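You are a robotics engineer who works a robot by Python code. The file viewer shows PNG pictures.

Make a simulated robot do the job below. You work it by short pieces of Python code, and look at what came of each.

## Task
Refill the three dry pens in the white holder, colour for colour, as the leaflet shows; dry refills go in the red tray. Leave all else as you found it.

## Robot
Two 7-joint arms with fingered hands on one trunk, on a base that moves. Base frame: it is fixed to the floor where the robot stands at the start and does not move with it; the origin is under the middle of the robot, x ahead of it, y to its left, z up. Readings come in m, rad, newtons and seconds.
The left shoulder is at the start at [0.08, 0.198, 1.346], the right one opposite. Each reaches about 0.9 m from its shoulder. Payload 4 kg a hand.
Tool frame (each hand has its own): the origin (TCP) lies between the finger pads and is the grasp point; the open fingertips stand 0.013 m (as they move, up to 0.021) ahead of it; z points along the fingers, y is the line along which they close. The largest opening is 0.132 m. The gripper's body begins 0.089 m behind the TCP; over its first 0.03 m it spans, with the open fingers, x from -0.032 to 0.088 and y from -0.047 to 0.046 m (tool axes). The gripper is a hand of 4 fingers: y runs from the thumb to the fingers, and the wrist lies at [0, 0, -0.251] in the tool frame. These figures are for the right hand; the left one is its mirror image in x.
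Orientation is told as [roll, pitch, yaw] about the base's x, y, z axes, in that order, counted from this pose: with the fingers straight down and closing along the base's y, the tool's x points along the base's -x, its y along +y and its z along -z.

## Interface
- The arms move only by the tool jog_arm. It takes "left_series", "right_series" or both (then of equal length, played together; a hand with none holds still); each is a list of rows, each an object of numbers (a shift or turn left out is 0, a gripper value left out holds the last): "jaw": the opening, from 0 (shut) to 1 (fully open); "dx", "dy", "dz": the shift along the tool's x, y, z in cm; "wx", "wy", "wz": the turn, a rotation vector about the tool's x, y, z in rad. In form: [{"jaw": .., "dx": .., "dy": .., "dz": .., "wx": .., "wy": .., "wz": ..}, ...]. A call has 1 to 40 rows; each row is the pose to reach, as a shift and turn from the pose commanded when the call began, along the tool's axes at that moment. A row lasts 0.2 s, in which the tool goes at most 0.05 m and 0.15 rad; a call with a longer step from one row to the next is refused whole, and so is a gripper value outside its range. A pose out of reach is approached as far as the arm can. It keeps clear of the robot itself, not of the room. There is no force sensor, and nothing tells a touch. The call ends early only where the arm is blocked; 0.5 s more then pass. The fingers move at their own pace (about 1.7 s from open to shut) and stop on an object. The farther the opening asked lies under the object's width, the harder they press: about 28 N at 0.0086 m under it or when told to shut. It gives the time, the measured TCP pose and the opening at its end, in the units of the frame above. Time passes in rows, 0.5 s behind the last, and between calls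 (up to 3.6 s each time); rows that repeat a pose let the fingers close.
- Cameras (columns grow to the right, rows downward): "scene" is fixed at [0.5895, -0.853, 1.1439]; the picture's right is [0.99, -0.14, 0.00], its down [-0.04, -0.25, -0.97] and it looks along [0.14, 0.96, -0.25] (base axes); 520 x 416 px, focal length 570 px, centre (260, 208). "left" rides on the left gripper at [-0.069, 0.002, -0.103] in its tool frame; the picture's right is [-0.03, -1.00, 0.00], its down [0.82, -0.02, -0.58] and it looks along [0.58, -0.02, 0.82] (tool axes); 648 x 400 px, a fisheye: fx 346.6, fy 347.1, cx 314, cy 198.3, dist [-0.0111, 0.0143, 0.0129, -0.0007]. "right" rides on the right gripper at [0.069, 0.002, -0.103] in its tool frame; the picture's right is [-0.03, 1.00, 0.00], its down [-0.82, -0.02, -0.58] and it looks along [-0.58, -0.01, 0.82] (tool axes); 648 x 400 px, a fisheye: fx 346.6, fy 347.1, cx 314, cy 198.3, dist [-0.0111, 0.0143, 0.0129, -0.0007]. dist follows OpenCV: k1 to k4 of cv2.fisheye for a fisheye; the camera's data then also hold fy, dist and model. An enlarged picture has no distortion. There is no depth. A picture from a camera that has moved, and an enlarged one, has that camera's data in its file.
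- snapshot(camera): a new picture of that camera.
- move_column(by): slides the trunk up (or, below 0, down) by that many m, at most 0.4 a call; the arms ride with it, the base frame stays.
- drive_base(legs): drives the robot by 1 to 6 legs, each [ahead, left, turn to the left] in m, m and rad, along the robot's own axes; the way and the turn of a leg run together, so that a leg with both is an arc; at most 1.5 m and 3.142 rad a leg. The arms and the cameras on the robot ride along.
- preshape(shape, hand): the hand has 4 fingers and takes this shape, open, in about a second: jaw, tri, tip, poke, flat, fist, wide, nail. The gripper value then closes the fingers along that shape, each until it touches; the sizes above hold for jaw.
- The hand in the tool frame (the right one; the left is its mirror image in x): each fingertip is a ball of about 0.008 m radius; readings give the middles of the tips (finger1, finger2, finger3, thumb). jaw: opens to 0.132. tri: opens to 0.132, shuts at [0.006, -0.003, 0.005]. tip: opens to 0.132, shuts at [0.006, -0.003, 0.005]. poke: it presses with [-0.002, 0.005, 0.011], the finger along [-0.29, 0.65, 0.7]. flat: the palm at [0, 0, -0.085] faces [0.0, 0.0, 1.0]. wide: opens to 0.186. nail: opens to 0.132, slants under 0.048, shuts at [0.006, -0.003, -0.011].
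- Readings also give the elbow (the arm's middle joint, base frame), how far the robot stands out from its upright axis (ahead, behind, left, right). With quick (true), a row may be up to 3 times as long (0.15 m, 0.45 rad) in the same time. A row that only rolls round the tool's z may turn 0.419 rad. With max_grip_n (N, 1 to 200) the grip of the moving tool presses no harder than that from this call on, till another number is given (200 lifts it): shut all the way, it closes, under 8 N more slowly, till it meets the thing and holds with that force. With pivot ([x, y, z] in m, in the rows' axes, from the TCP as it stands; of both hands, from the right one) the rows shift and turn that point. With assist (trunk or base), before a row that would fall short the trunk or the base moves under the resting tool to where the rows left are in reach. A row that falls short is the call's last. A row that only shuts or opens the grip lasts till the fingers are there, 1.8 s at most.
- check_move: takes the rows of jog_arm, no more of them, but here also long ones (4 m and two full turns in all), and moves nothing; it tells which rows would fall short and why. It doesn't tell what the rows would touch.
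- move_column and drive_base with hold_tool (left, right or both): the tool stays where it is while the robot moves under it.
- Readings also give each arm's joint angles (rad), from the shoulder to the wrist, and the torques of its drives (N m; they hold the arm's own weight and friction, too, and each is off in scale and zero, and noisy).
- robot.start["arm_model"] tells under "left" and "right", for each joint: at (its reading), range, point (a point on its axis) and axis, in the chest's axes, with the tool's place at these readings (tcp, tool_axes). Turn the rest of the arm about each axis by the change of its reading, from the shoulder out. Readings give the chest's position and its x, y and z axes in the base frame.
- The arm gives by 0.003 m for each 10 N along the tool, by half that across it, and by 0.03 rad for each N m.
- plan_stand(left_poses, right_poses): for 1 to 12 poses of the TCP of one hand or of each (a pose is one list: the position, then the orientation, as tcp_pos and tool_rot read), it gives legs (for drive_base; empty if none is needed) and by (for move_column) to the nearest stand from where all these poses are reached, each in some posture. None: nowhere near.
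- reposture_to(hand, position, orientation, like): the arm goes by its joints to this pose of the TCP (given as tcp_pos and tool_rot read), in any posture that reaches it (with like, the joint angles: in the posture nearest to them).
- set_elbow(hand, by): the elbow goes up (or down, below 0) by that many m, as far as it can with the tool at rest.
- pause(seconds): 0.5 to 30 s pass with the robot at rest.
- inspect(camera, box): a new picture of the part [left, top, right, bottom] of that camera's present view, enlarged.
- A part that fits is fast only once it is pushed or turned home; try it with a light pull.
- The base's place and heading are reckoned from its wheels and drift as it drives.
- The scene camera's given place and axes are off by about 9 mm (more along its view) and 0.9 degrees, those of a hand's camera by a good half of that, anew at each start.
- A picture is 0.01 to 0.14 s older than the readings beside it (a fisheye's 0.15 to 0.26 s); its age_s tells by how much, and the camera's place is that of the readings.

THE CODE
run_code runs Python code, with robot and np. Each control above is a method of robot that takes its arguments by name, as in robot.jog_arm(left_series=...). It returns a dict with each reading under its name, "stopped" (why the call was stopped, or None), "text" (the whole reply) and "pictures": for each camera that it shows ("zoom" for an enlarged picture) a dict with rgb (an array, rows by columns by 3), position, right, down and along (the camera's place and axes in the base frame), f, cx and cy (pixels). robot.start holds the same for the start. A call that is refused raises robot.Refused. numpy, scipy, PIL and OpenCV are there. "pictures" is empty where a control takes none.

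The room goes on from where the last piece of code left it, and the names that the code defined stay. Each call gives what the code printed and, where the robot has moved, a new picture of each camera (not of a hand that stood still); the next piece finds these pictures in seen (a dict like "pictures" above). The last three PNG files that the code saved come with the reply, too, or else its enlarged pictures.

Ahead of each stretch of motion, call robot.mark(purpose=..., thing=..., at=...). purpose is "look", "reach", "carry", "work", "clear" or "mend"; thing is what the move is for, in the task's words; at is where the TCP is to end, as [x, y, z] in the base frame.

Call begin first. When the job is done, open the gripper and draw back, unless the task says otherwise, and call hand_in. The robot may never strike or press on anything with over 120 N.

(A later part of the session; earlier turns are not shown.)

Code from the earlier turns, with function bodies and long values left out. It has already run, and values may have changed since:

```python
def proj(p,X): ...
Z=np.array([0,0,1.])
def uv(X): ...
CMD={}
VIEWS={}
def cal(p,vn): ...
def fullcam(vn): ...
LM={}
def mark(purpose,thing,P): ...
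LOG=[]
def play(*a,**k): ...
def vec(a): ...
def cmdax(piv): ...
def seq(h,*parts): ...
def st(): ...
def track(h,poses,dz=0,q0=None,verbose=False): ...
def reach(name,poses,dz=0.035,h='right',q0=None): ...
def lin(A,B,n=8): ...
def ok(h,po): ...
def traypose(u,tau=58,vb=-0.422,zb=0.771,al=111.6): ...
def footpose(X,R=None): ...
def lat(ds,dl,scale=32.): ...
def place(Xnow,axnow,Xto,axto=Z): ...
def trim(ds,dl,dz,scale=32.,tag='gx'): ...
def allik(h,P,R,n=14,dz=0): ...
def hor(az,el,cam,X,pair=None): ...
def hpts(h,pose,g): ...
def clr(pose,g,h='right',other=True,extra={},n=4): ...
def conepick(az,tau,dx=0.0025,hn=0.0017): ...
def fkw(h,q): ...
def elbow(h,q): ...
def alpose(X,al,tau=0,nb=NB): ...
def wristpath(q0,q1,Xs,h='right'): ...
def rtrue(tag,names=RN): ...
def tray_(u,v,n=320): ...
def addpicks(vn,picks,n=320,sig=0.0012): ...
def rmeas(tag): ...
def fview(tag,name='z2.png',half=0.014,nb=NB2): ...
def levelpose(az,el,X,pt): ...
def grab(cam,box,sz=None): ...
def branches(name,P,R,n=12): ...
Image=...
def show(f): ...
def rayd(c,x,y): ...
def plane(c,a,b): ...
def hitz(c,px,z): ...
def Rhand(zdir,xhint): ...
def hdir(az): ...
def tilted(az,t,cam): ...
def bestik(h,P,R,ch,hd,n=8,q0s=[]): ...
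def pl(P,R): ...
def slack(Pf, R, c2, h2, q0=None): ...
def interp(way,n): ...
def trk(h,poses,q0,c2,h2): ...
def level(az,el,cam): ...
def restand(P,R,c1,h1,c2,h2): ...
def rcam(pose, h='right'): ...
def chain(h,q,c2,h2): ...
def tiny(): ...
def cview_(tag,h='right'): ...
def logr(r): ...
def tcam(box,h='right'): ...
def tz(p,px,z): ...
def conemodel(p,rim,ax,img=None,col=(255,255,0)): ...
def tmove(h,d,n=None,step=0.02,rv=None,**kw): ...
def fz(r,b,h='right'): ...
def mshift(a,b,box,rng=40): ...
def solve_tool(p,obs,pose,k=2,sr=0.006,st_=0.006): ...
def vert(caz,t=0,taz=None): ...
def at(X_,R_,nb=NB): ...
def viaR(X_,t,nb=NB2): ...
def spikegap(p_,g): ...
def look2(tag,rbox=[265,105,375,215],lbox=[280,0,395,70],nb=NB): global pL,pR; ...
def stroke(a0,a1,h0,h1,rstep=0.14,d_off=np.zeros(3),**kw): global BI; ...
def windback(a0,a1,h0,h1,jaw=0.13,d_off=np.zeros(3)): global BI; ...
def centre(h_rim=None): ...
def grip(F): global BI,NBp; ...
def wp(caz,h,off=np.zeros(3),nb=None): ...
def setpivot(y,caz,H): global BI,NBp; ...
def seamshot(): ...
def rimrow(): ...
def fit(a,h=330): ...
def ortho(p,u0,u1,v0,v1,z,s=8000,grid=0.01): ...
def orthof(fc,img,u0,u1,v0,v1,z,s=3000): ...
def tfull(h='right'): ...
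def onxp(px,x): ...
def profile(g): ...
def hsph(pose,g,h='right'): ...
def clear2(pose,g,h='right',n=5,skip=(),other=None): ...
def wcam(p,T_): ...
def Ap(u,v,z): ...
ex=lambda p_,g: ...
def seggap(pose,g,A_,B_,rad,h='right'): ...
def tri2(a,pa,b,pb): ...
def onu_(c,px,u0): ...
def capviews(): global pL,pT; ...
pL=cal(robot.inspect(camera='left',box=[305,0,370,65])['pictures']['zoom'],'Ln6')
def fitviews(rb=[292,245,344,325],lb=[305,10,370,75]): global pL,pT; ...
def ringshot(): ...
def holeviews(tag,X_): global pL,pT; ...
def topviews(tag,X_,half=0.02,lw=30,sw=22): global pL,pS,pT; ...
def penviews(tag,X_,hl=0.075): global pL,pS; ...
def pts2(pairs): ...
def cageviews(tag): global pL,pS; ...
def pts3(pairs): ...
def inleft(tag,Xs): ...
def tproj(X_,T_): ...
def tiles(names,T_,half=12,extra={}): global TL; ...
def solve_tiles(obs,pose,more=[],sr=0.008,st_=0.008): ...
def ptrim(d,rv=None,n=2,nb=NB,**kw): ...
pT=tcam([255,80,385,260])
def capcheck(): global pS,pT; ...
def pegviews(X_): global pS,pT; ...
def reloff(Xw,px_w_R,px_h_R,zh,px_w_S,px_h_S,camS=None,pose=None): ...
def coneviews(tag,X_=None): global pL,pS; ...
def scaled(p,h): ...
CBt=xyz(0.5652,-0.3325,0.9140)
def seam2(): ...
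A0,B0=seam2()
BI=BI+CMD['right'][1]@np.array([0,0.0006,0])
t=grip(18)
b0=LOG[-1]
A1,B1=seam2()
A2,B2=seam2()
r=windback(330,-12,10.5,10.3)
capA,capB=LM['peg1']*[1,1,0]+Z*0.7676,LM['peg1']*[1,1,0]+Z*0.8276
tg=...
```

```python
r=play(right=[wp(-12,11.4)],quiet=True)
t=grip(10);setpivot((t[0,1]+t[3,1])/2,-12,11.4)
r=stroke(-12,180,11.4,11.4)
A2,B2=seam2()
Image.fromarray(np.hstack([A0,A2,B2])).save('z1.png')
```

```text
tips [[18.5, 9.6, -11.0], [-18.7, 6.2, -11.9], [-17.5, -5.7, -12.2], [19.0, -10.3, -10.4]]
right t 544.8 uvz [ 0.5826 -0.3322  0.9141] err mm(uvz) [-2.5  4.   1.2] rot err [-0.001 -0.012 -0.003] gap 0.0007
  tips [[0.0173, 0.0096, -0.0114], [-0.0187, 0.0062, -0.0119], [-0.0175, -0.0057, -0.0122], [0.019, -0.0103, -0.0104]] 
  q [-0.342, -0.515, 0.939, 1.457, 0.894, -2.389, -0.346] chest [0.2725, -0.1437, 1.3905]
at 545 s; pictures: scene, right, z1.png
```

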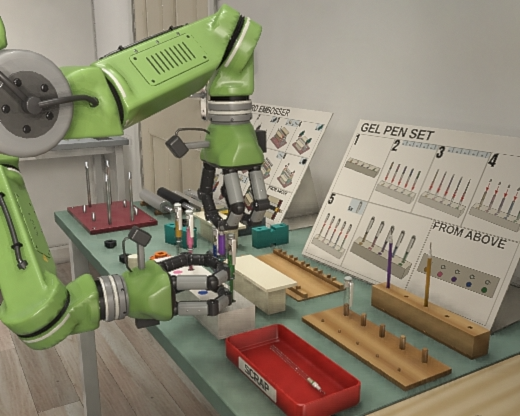

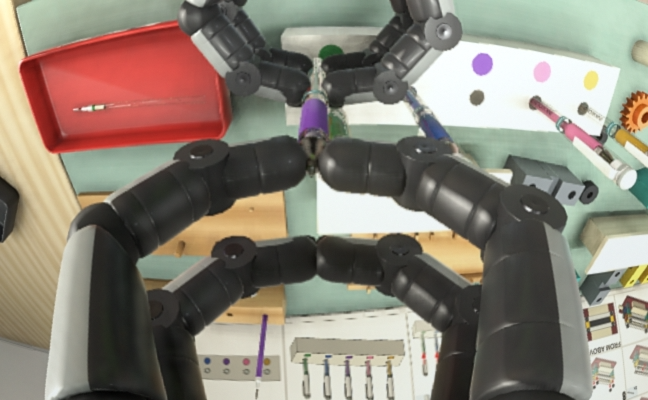

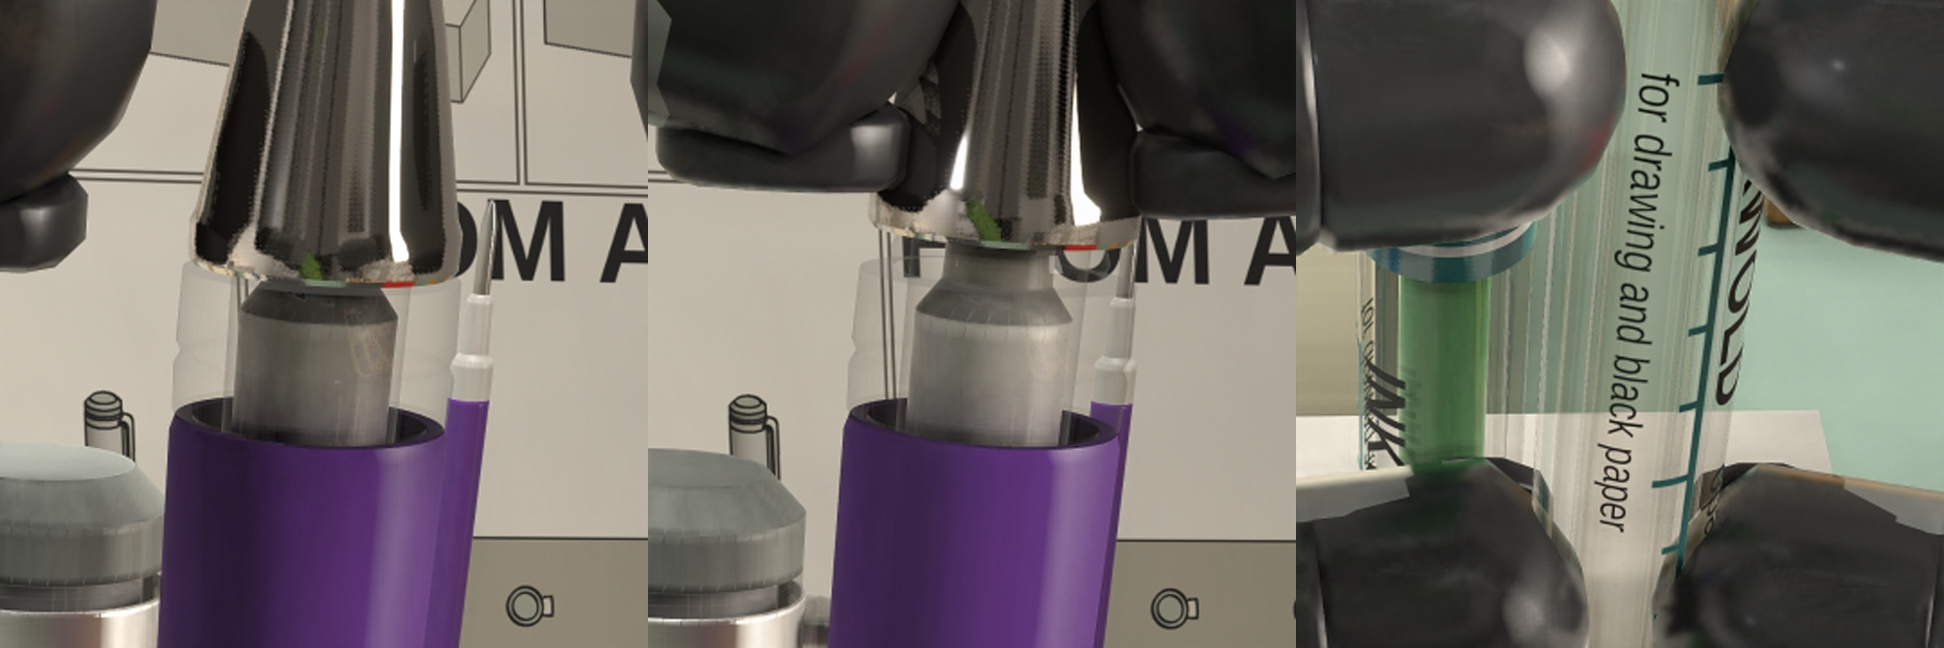

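```python
r=stroke(180,330,11.4,11.6,quiet=True)
r=windback(330,-12,11.6,12.0)
look2('Lp7',lbox=[285,0,400,70]);centre()
```

```text
right t 556.0 uvz [ 0.5467 -0.3282  0.9134] err mm(uvz) [-2.7  5.  -0.1] rot err [-0.004 -0.01  -0.001] gap 0.0156
  tips [[0.0185, 0.0172, -0.0097], [-0.0173, 0.0158, -0.0112], [-0.0176, -0.0155, -0.0108], [0.0178, -0.0168, -0.009]] 
  q [-0.393, -0.937, 1.471, 1.157, 0.698, -2.082, 2.861] chest [0.2726, -0.1441, 1.3891]
left true [ 0.5735 -0.3319  0.8443]
-0.002 [296. 283.]
-0.0178 [297. 437.]
at 556 s; pictures: scene, right, z1.png
```

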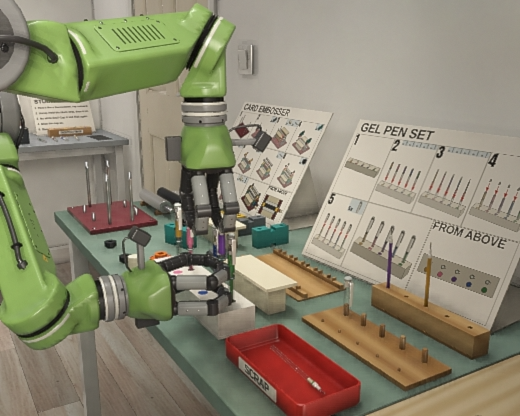

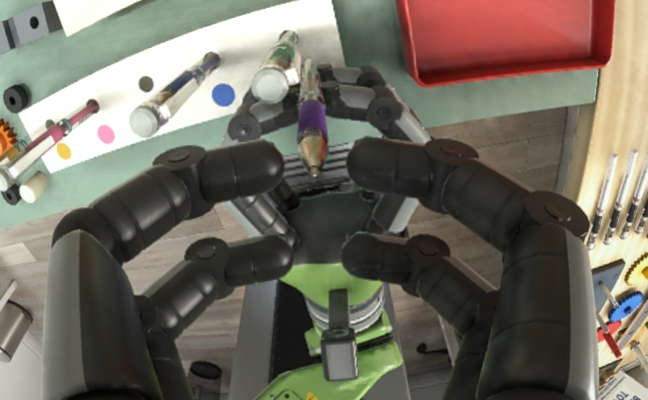

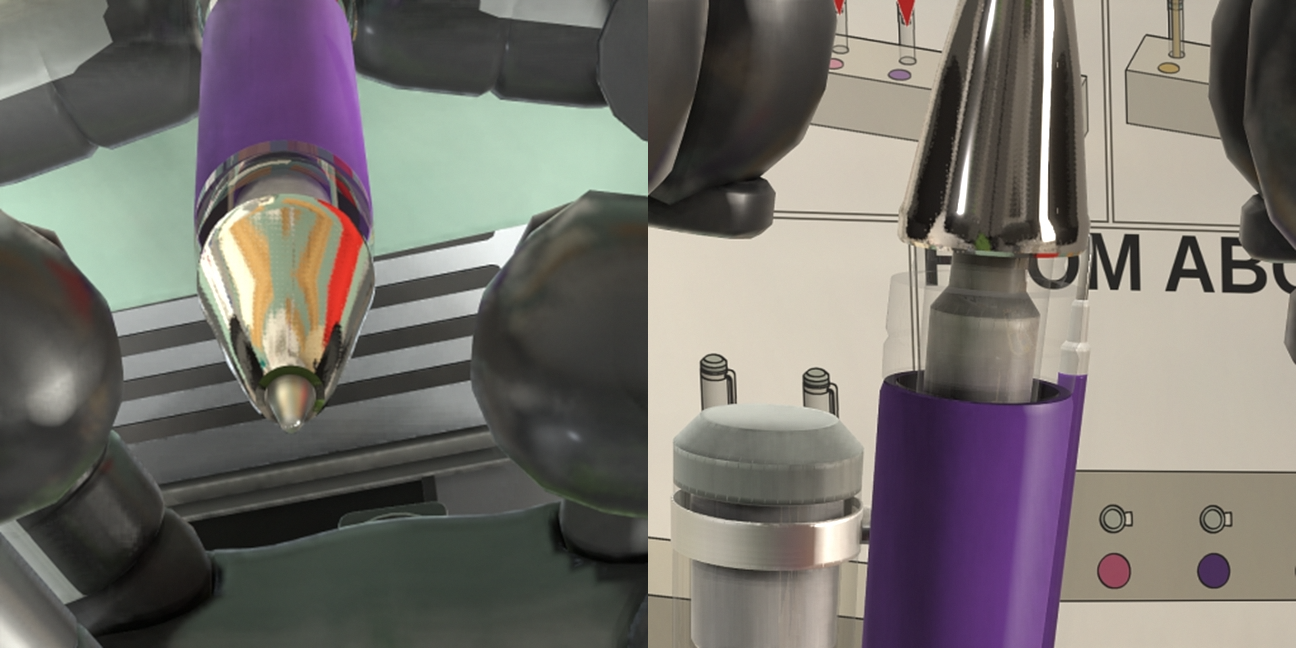

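```python
BI=BI-CMD['right'][1]@np.array([0.0004,0,0])
r=play(right=[wp(-12,11.2)],quiet=True)
t=grip(5);setpivot((t[0,1]+t[3,1])/2,-12,11.2);print(uv(np.array(LOG[-1]['right_tcp_pos'])))
pA=tcam([265,105,375,215])['rgb']
r=stroke(-12,135,11.2,11.2)
look2('Lp7',lbox=[310,0,376,66])
Image.fromarray(np.hstack([pA,pR['rgb'],pL['rgb']])).save('z1.png')
```

```text
tips [[17.9, 10.7, -10.7], [-19.0, 5.8, -11.7], [-17.2, -6.5, -11.8], [18.4, -10.1, -11.4]]
[ 0.5473 -0.3271  0.9149]
right t 563.2 uvz [ 0.5778 -0.3454  0.915 ] err mm(uvz) [-2.   4.8  2.3] rot err [-0.001 -0.012 -0.004] gap 0.0019
  tips [[0.0188, 0.0089, -0.011], [-0.019, 0.0058, -0.0117], [-0.0172, -0.0065, -0.0118], [0.0184, -0.0101, -0.0114]] 
  q [-0.307, -0.634, 1.1, 1.375, 0.84, -2.313, 0.351] chest [0.2733, -0.1437, 1.3889]
left true [ 0.5735 -0.332   0.8441]
at 563 s; pictures: scene, right, z1.png
```

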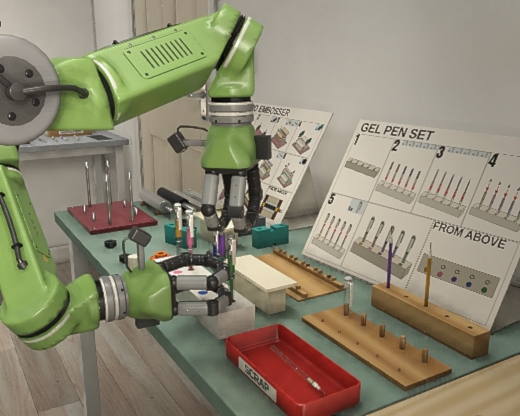

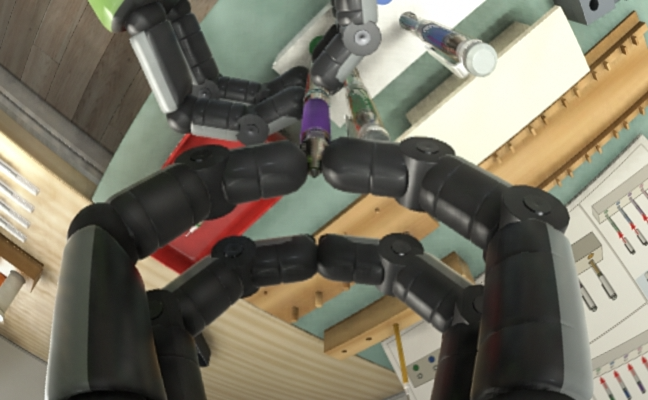

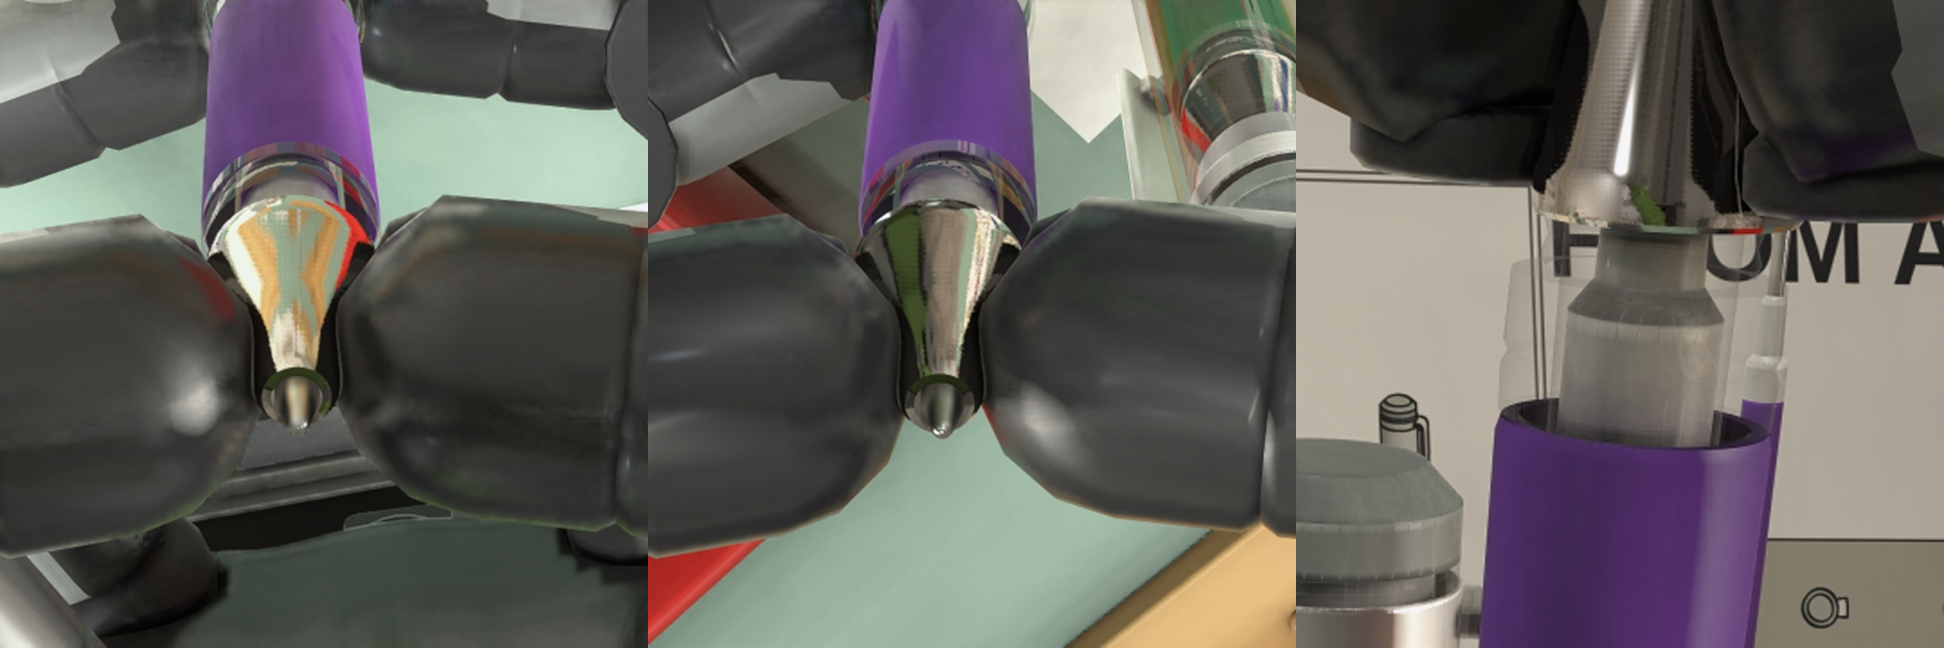

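```python
r=stroke(135,180,11.2,11.9)
look2('Lp7',lbox=[310,0,376,66])
Image.fromarray(np.hstack([pR['rgb'],pL['rgb']])).save('z1.png')
```

```text
right t 565.1 uvz [ 0.5823 -0.3326  0.9137] err mm(uvz) [-3.   4.9  0.3] rot err [-0.001 -0.008 -0.003] gap 0.0015
  tips [[0.0188, 0.0089, -0.011], [-0.019, 0.0058, -0.0117], [-0.0172, -0.0065, -0.0118], [0.0184, -0.0101, -0.0114]] 
  q [-0.339, -0.548, 1.004, 1.415, 0.887, -2.374, -0.361] chest [0.2733, -0.1435, 1.3889]
left true [ 0.5735 -0.3318  0.8447]
at 565 s; pictures: scene, right, z1.png
```

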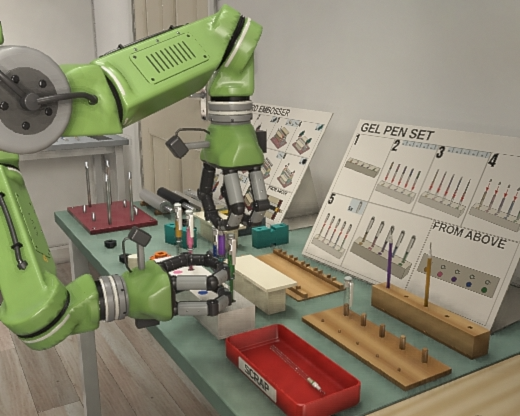

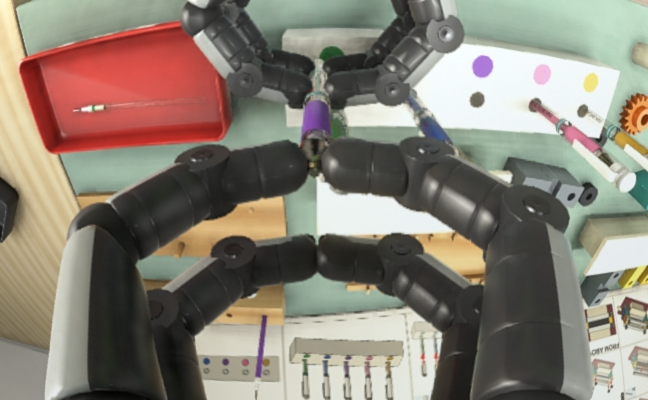

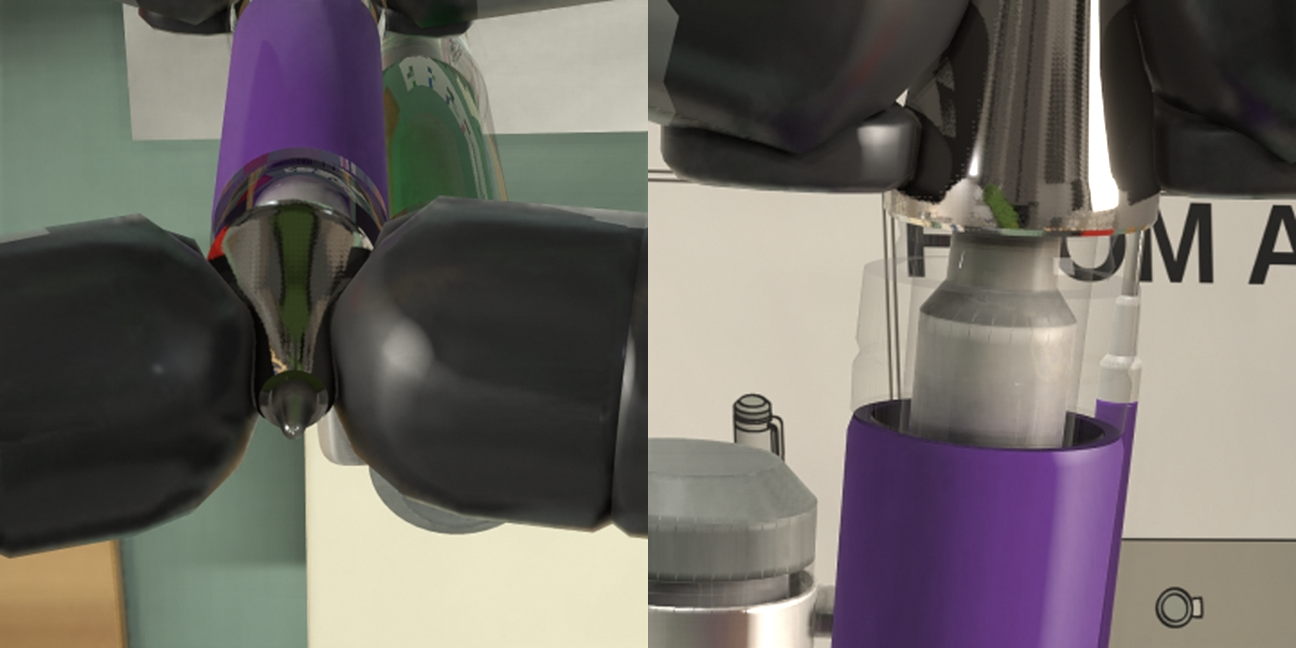

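```python
mark('reach','purple cone',wp(180,10.5)[0])
r=play(right=[CMD['right']],rjaw=0.10,quiet=True)
tg=wp(180,10.6);r=play(right=[tg,tg,tg])
look2('Lp7',lbox=[295,0,391,66])
Image.fromarray(np.hstack([pR['rgb'],pL['rgb']])).save('z1.png');centre()
```

```text
right t 567.7 uvz [ 0.5818 -0.3337  0.9125] err mm(uvz) [-3.6  3.9  0.4] rot err [-0.001 -0.009 -0.005] gap 0.0131
  tips [[0.0179, 0.014, -0.0098], [-0.0182, 0.0147, -0.0109], [-0.018, -0.0138, -0.0112], [0.0176, -0.0153, -0.0105]] 
  q [-0.339, -0.55, 0.998, 1.419, 0.88, -2.367, -0.365] chest [0.2734, -0.1435, 1.3889]
left true [ 0.5737 -0.3319  0.8442]
-0.002 [296. 283.]
-0.0178 [297. 437.]
at 568 s; pictures: scene, right, left, z1.png
```

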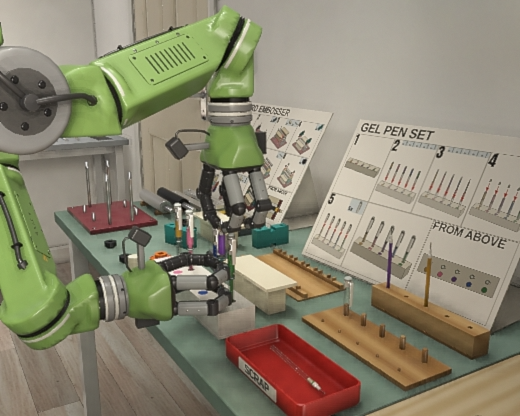

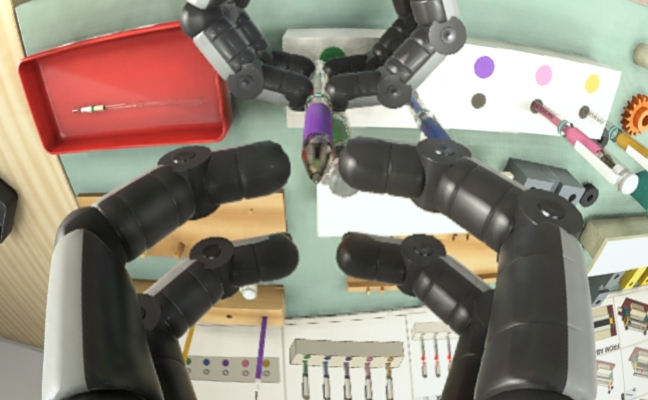

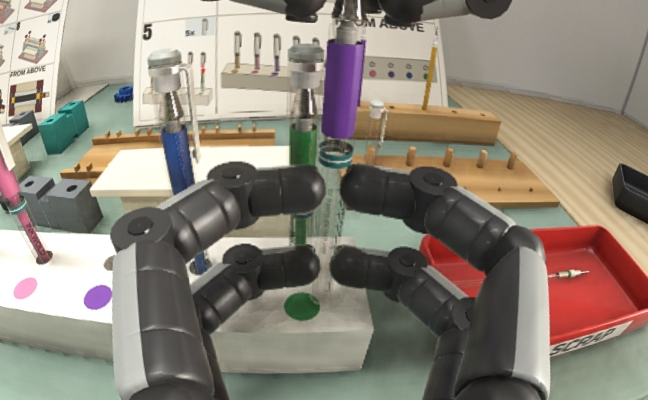

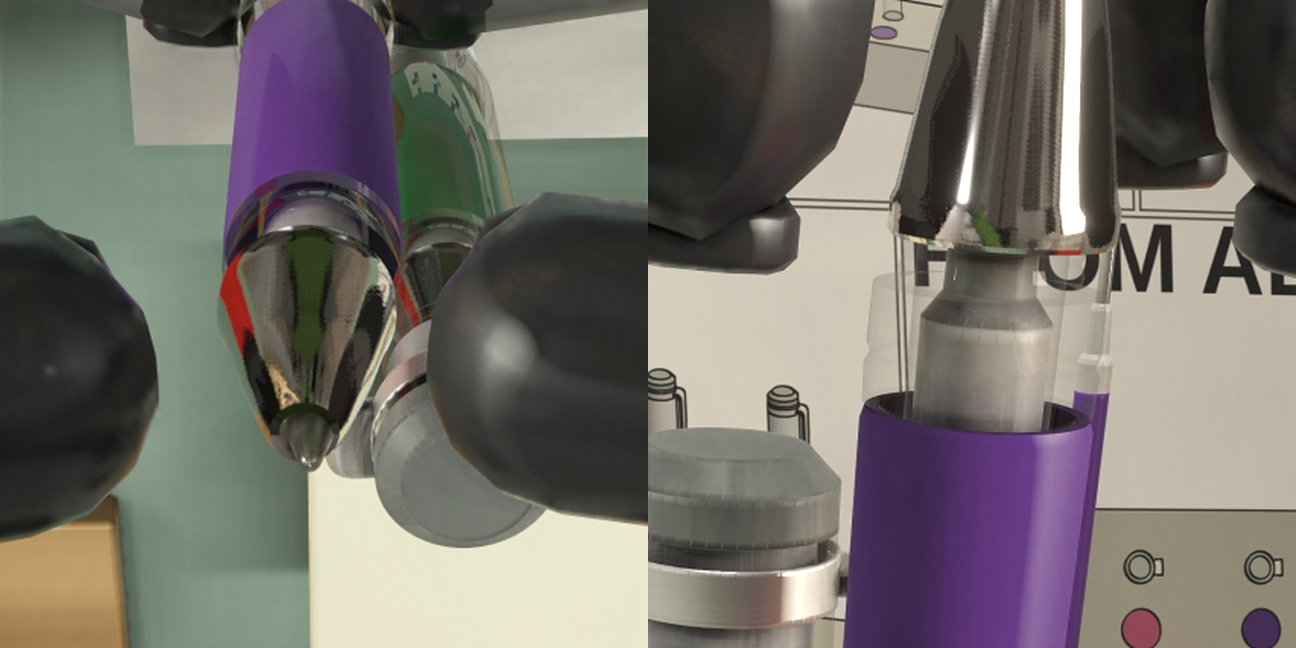

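```python
r=ptrim([-0.9,0.9,0],n=1,quiet=True)
t=grip(5);print(uv(np.array(LOG[-1]['right_tcp_pos'])))
look2('Lp7',lbox=[310,0,376,66])
Image.fromarray(np.hstack([pR['rgb'],pL['rgb']])).save('z1.png')
```

```text
tips [[17.8, 8.7, -10.1], [-18.1, 6.0, -12.5], [-18.2, -5.7, -10.8], [18.5, -11.4, -11.7]]
[ 0.5843 -0.3321  0.9125]
left true [ 0.5737 -0.3319  0.8442]
at 570 s; pictures: scene, right, z1.png
```

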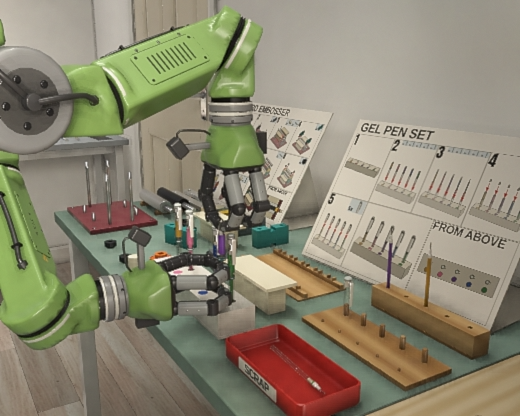

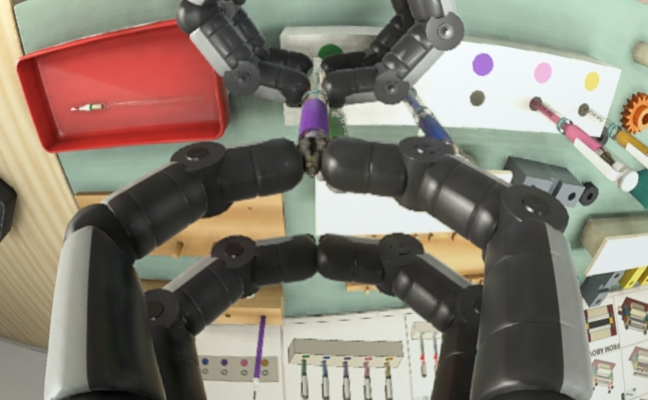

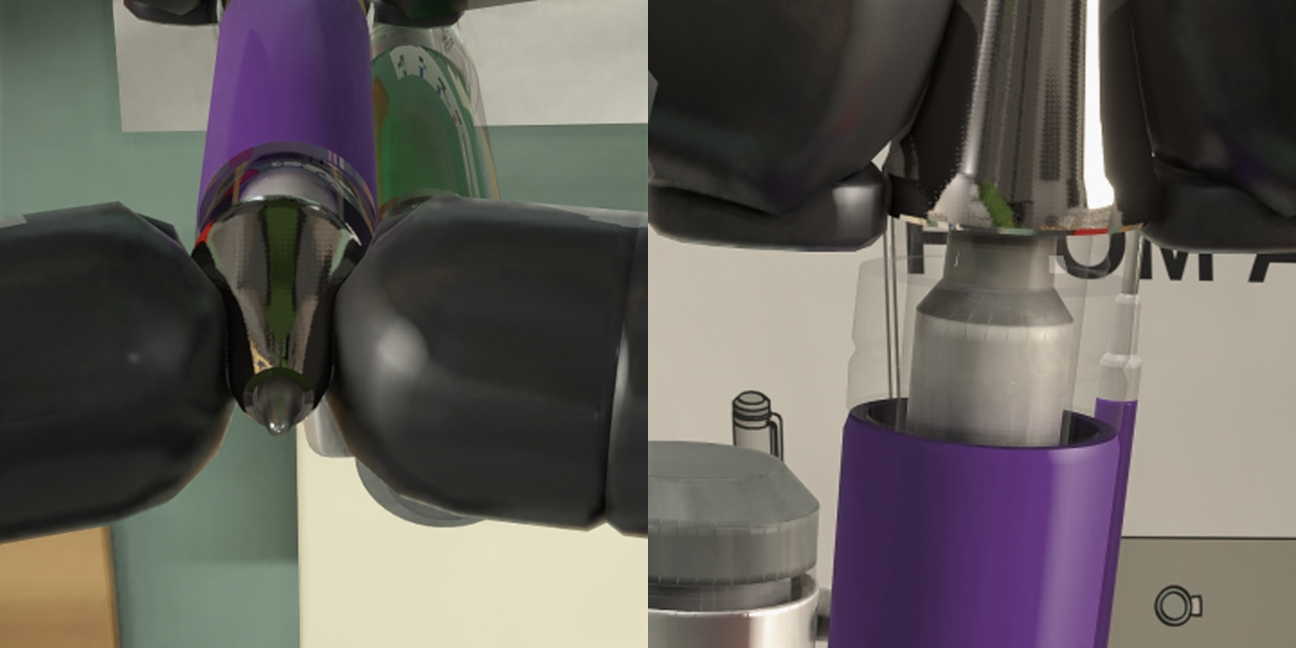

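```python
P1,R0=CMD['right'];b0=LOG[-1]
mark('carry','purple cone',at(LM['pin2b']+Z*0.009-BI,vert(0))[0])
r=play(right=[(P1+Z*d/1000,R0) for d in (1.5,4,8,13,19,24,26)]);print(fz(r,b0))
pR=tcam([265,105,375,215]);q_=proj(fullcam('S'),CBt+Z*0.02)
pS=scaled(cal(robot.inspect(camera='scene',box=[int(q_[0])-22,int(q_[1])-25,int(q_[0])+22,int(q_[1])+25])['pictures']['zoom'],'S'),648)
Image.fromarray(np.hstack([pR['rgb'],pS['rgb']])).save('z1.png')
```

```text
right t 572.1 uvz [ 0.5831 -0.3323  0.939 ] err mm(uvz) [-3.1  4.4  0.9] rot err [-0.001 -0.009 -0.005] gap 0.0024
  tips [[0.0178, 0.0087, -0.0101], [-0.0181, 0.006, -0.0125], [-0.0182, -0.0057, -0.0108], [0.0185, -0.0114, -0.0117]] 
  q [-0.34, -0.565, 1.072, 1.424, 0.97, -2.491, -0.272] chest [0.2733, -0.1435, 1.3885]
[0.02 0.05 0.18 0.03 0.07 0.06 0.03]
at 572 s; pictures: scene, right, z1.png
```

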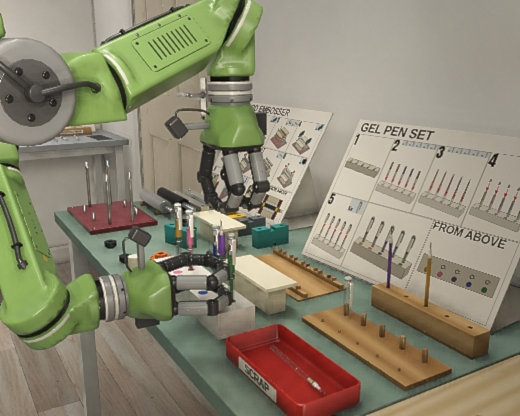

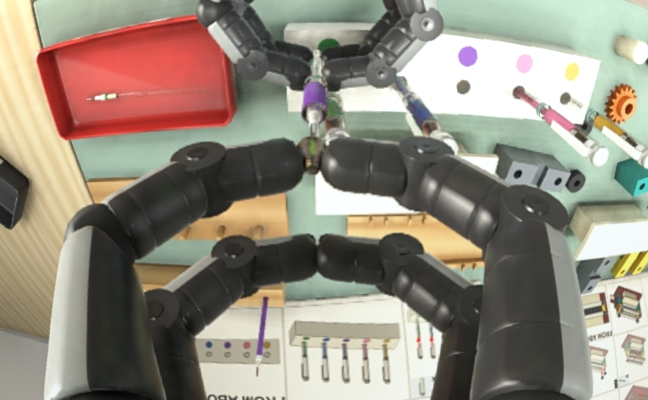

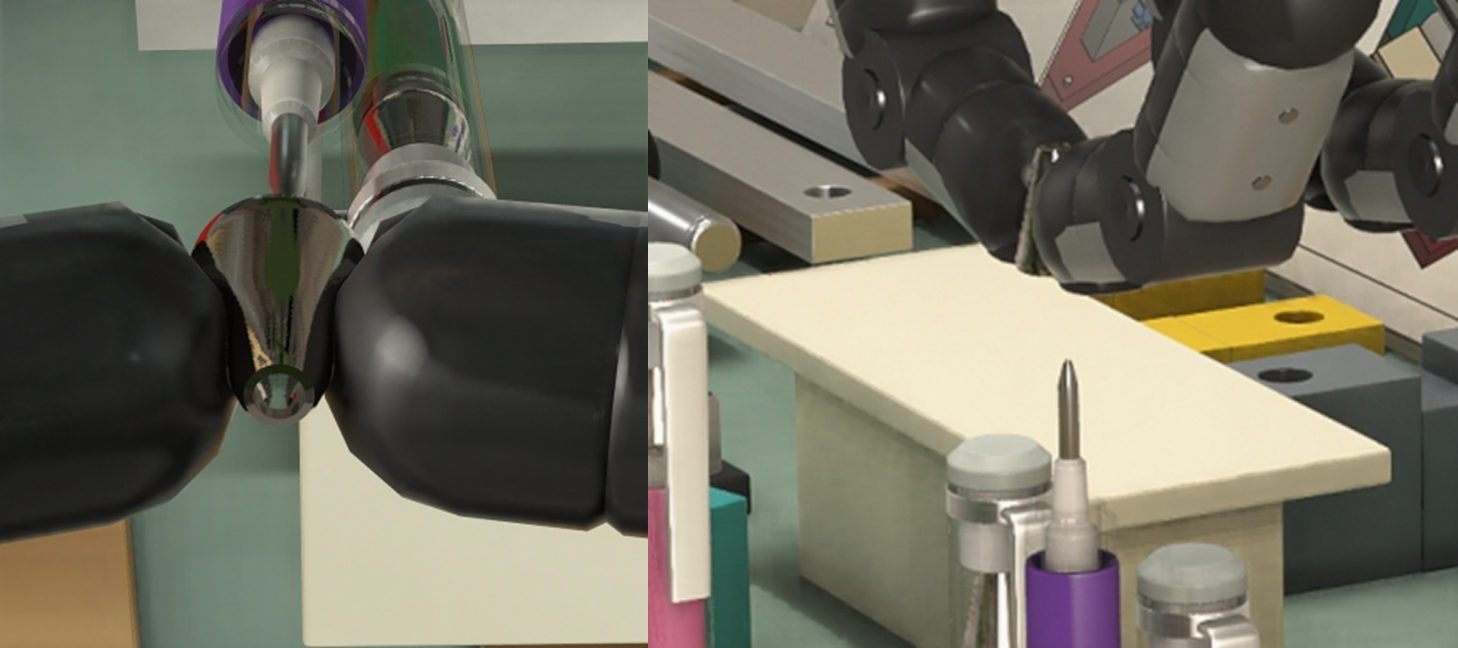

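```python
cT=np.array([0.019,-0.0011,-0.0031]);BIp=vec([-0.0015,0.004,0.003])
P1,R0=CMD['right'];C1=P1+R0@cT
tg=at(LM['pin2']+Z*0.007-BIp,vert(0),cT);C2=tg[0]+tg[1]@cT
n=26;s=np.arange(1,n+1)/n;a=0.15;e=np.where(s<a,s*s/(2*a),np.where(s>1-a,(1-a)-(1-s)**2/(2*a),s-a/2))/(1-a)
sm=lambda x:np.clip(x,0,1)**2*(3-2*np.clip(x,0,1))
po=[]
for t_,e_ in zip(s,e):
    C=C1+(C2-C1)*sm(t_/0.8);C[2]=C1[2]+0.004*np.sin(np.pi*min(1,t_/0.4))+(C2[2]-C1[2])*sm((t_-0.3)/0.7)
    po.append(at(C,vert(180*(1-e_)),cT))
c2,h2,q=st();Q,E=trk('right',po,q['right'],c2,h2);print(E.max(),Q[-1].round(2))
print([min(clear2((p+BI,R_),2,n=1,other=(VIEWS['Lp5']['fit'],6,'left')).values()) for p,R_ in po]);print([seggap((p+BI,R_),2,capA,capB,0.008) for p,R_ in po][-12:]);print([seggap((p+BI,R_),2,CBt,CBt+Z*0.0174,0.002) for p,R_ in po][:10])
```

```text
7.133458597150382e-07 [-0.01 -0.13  0.81  0.71  0.5  -1.66  2.06]
[42.5, 43.3, 43.6, 44.0, 44.5, 45.6, 48.5, 53.6, 58.8, 62.5, 66.4, 67.8, 69.9, 69.9, 68.6, 69.9, 73.9, 68.6, 57.9, 47.2, 39.3, 30.6, 22.2, 15.7, 11.6, 10.2]
[73.9, 64.0, 55.8, 49.6, 46.0, 42.8, 39.4, 35.8, 31.8, 28.6, 26.3, 25.5]
[12.4, 13.3, 15.1, 18.7, 24.6, 32.4, 40.7, 49.5, 57.0, 62.2]
at 572 s; pictures: none, as the robot has not moved
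```

```python
r=play(right=po+[po[-1]])
def pinviews(X_):
    global pT,pS
    q_=proj(fullcam('S'),X_);pS=scaled(cal(robot.inspect(camera='scene',box=[int(q_[0])-16,int(q_[1])-22,int(q_[0])+16,int(q_[1])+10])['pictures']['zoom'],'S'),648)
    pT=tcam([265,85,375,195]);Image.fromarray(np.hstack([pT['rgb'],pS['rgb']])).save('z2.png')
pinviews(LM['pin2'])
tiles(['pin1','pin2','pin3','peg2','peg3','peg5','pin5','cBR','bc1','topg'],(CMD['right'][0]+BIp,CMD['right'][1]))
```

```text
right t 578.0 uvz [ 0.6793 -0.4348  0.7729] err mm(uvz) [-2.6  2.8  0.3] rot err [-0.005 -0.011  0.003] gap 0.0009
  tips [[0.0178, 0.0087, -0.0101], [-0.0181, 0.006, -0.0125], [-0.0182, -0.0057, -0.0108], [0.0198, -0.0098, -0.0106]] 
  q [-0.019, -0.168, 0.871, 0.682, 0.487, -1.646, 2.061] chest [0.272, -0.1438, 1.387]
peg2 out [308.   6.]
peg5 out [657.  60.]
topg out [ 59. 556.]
at 578 s; pictures: scene, right, z2.png, z1.png
```

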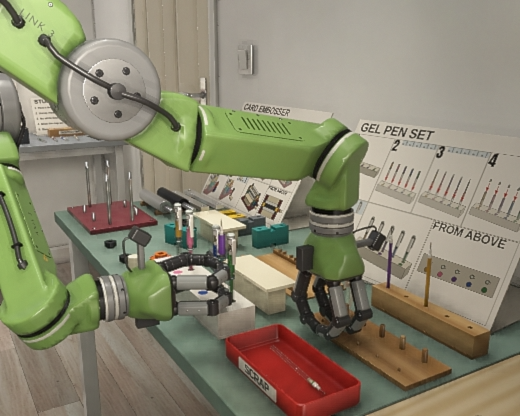

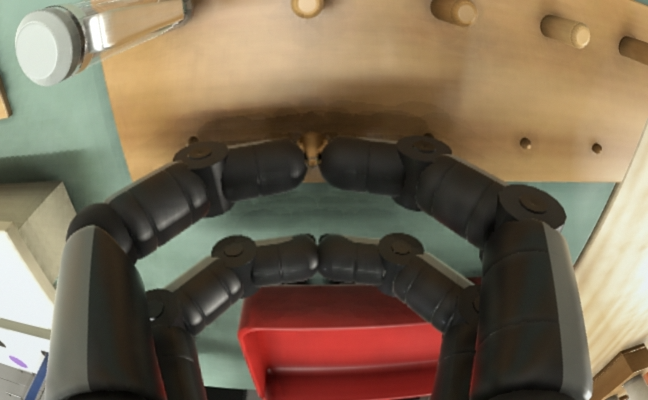

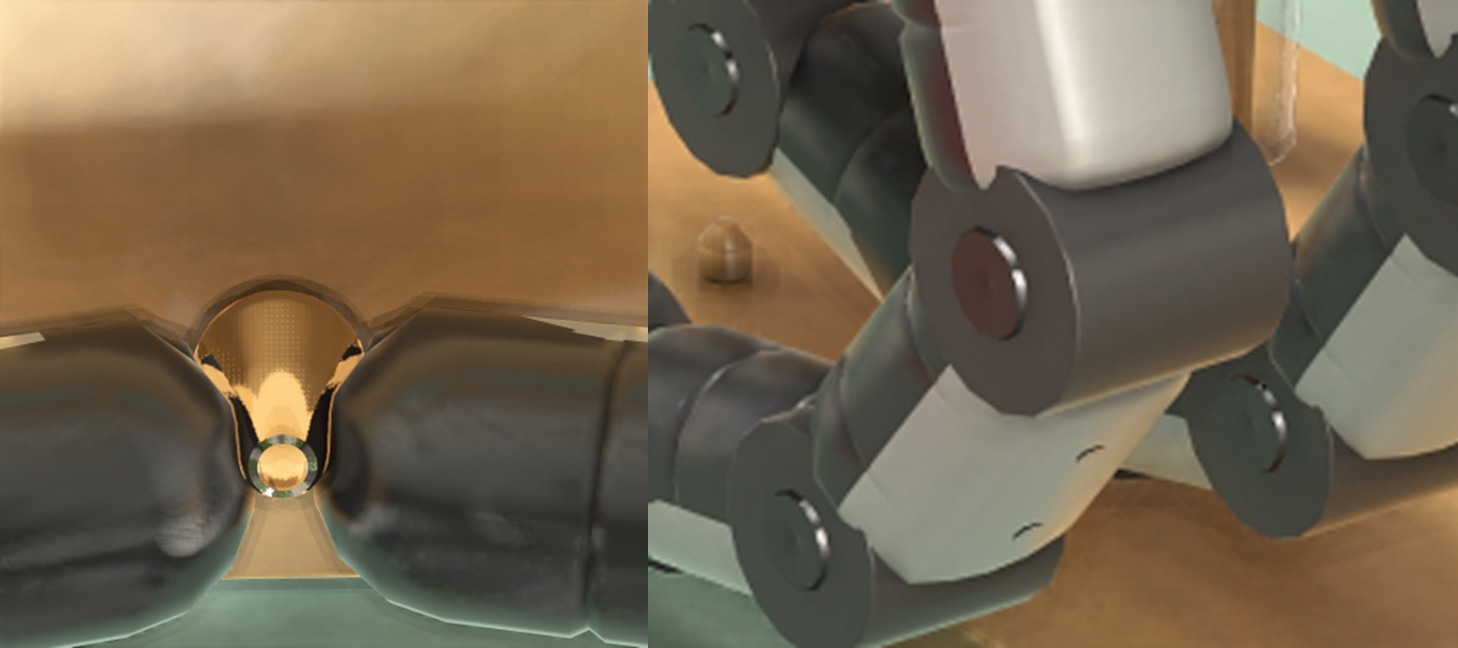

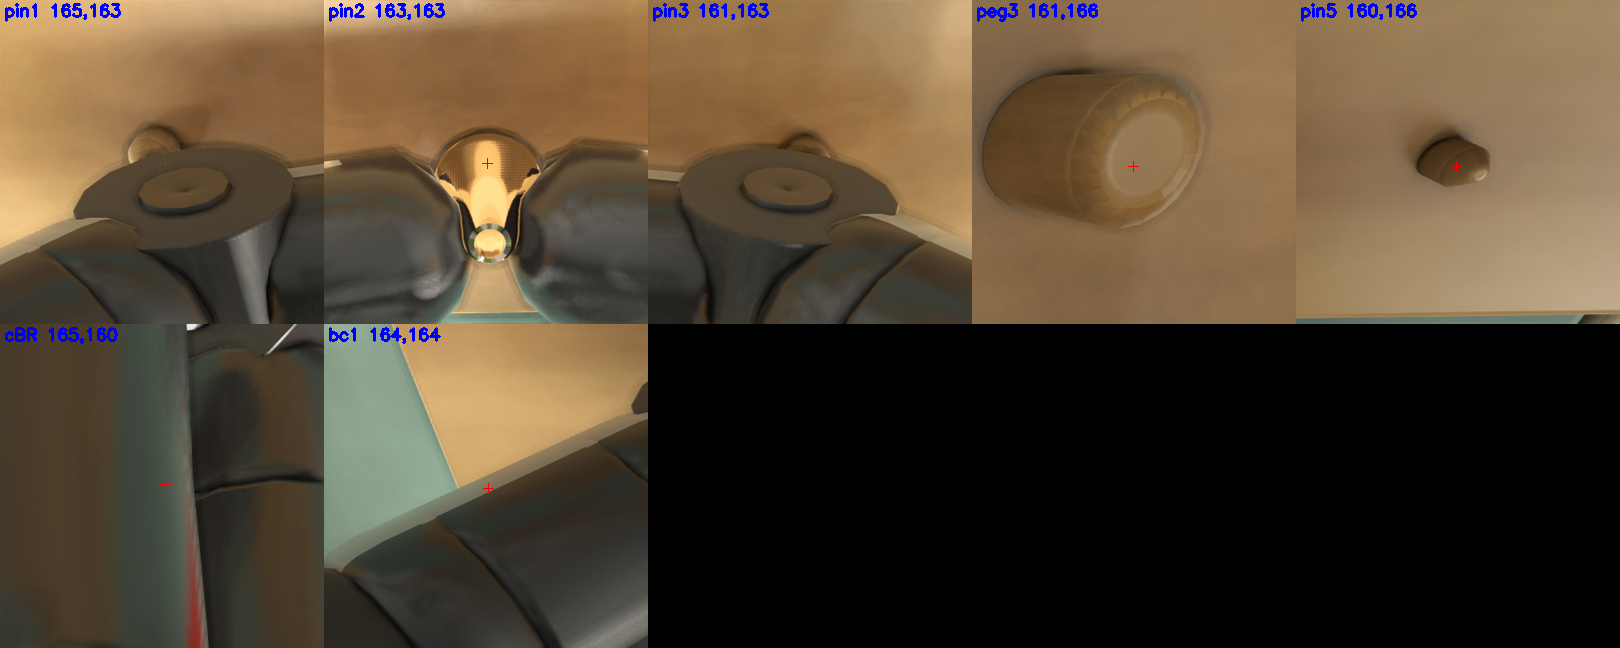

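```python
Tr=solve_tiles(dict(pin1=(150,156),pin3=(166,160),peg3=(176,153),pin5=(183,165)),CMD['right'])
for z_ in (-0.0158,-0.0145,-0.013): print(z_,(tz(pT,(283,466),z_)*1000).round(1),(tz(pR,(279,395),z_)*1000).round(1))
for z_ in (-0.0031,-0.002,-0.001): print(z_,(tz(pT,(280,290),z_)*1000).round(1),(tz(pR,(279,196),z_)*1000).round(1))
rimW=Tr[0]+Tr[1]@cT;print('rim',uv(rimW),'pin',uv(LM['pin2']))
p2=tcam([265,105,375,215]);Image.fromarray(np.hstack([pR['rgb'],p2['rgb']])).save('z1.png')
```

```text
pinch true [ 0.6972 -0.434   0.785 ] minus cmd [-2.8  3.6  1.2] rot [ 0.0009 -0.0018 -0.0027] res [0.24 0.04 0.35 0.12]
-0.0158 [ 21.8  -0.8 -15.8] [ 19.2  -1.1 -15.8]
-0.0145 [ 21.   -0.8 -14.5] [ 18.4  -1.1 -14.5]
-0.013 [ 20.2  -0.8 -13. ] [ 17.5  -1.1 -13. ]
-0.0031 [25.2 -0.9 -3.1] [23.7 -1.  -3.1]
-0.002 [24.7 -0.9 -2. ] [23.2 -1.  -2. ]
-0.001 [24.3 -0.9 -1. ] [22.7 -1.  -1. ]
rim [ 0.6981 -0.4329  0.7769] pin [ 0.6994 -0.4325  0.7717]
at 578 s; pictures: z1.png
```

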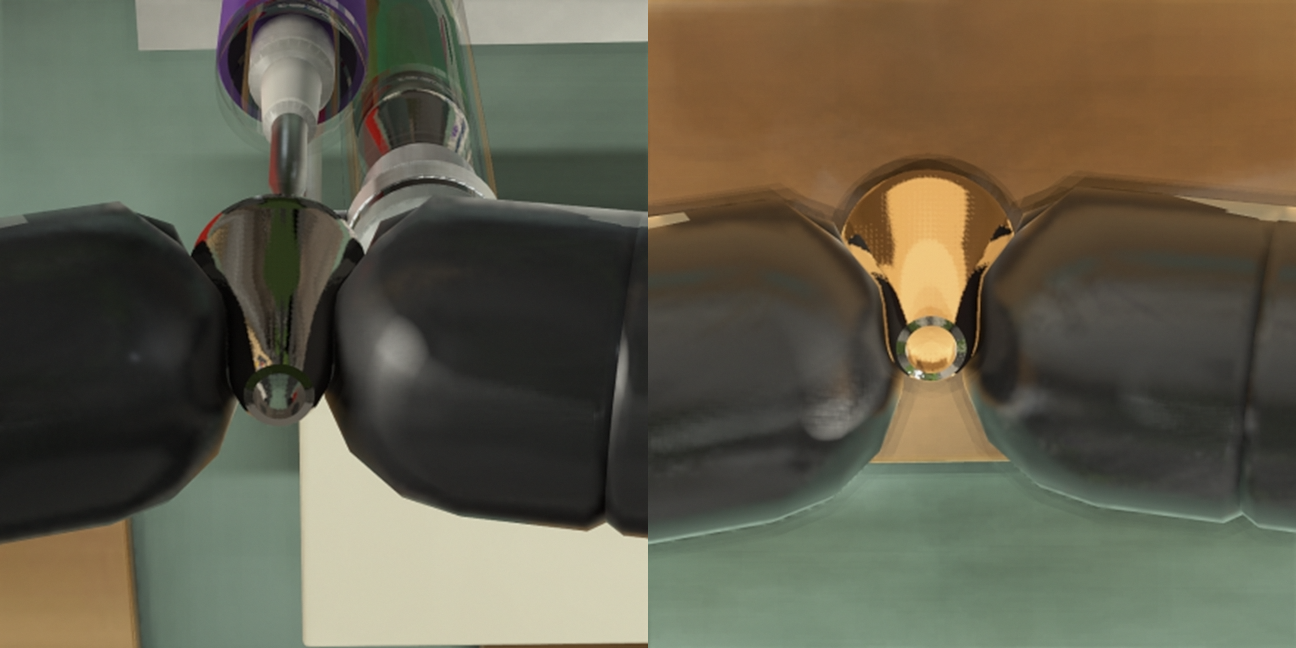

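```python
P1,R0=CMD['right'];b0=LOG[-1]
r=play(right=[(P1+vec([0,0.0005,0])-Z*d/1000,R0) for d in (2.5,5.5,7.6,8.2)],quiet=True);print(fz(r,b0),uv(np.array(r['right_tcp_pos'])))
pa=tcam([265,105,375,215])['rgb']
mark('clear','purple cone',CMD['right'][0]+Z*0.03)
r=play(right=[CMD['right']],rjaw=0.13)
pT=tcam([265,105,375,215]);Image.fromarray(np.hstack([pa,pT['rgb']])).save('z1.png')
CONEP=CMD['right']
```

```text
[ 0.28 -1.27 -0.13 -0.62 -0.05  0.03  0.04] [ 0.6794 -0.4337  0.7672]
right t 581.1 uvz [ 0.6798 -0.4346  0.7666] err mm(uvz) [-2.1  2.5  2.2] rot err [-0.001 -0.009 -0.003] gap 0.017
  tips [[0.0185, 0.0169, -0.0106], [-0.018, 0.0161, -0.0106], [-0.0185, -0.0154, -0.0105], [0.0194, -0.0169, -0.0109]] 
  q [-0.021, -0.15, 0.846, 0.668, 0.476, -1.618, 2.056] chest [0.2721, -0.1437, 1.387]
at 581 s; pictures: scene, right, z1.png
```

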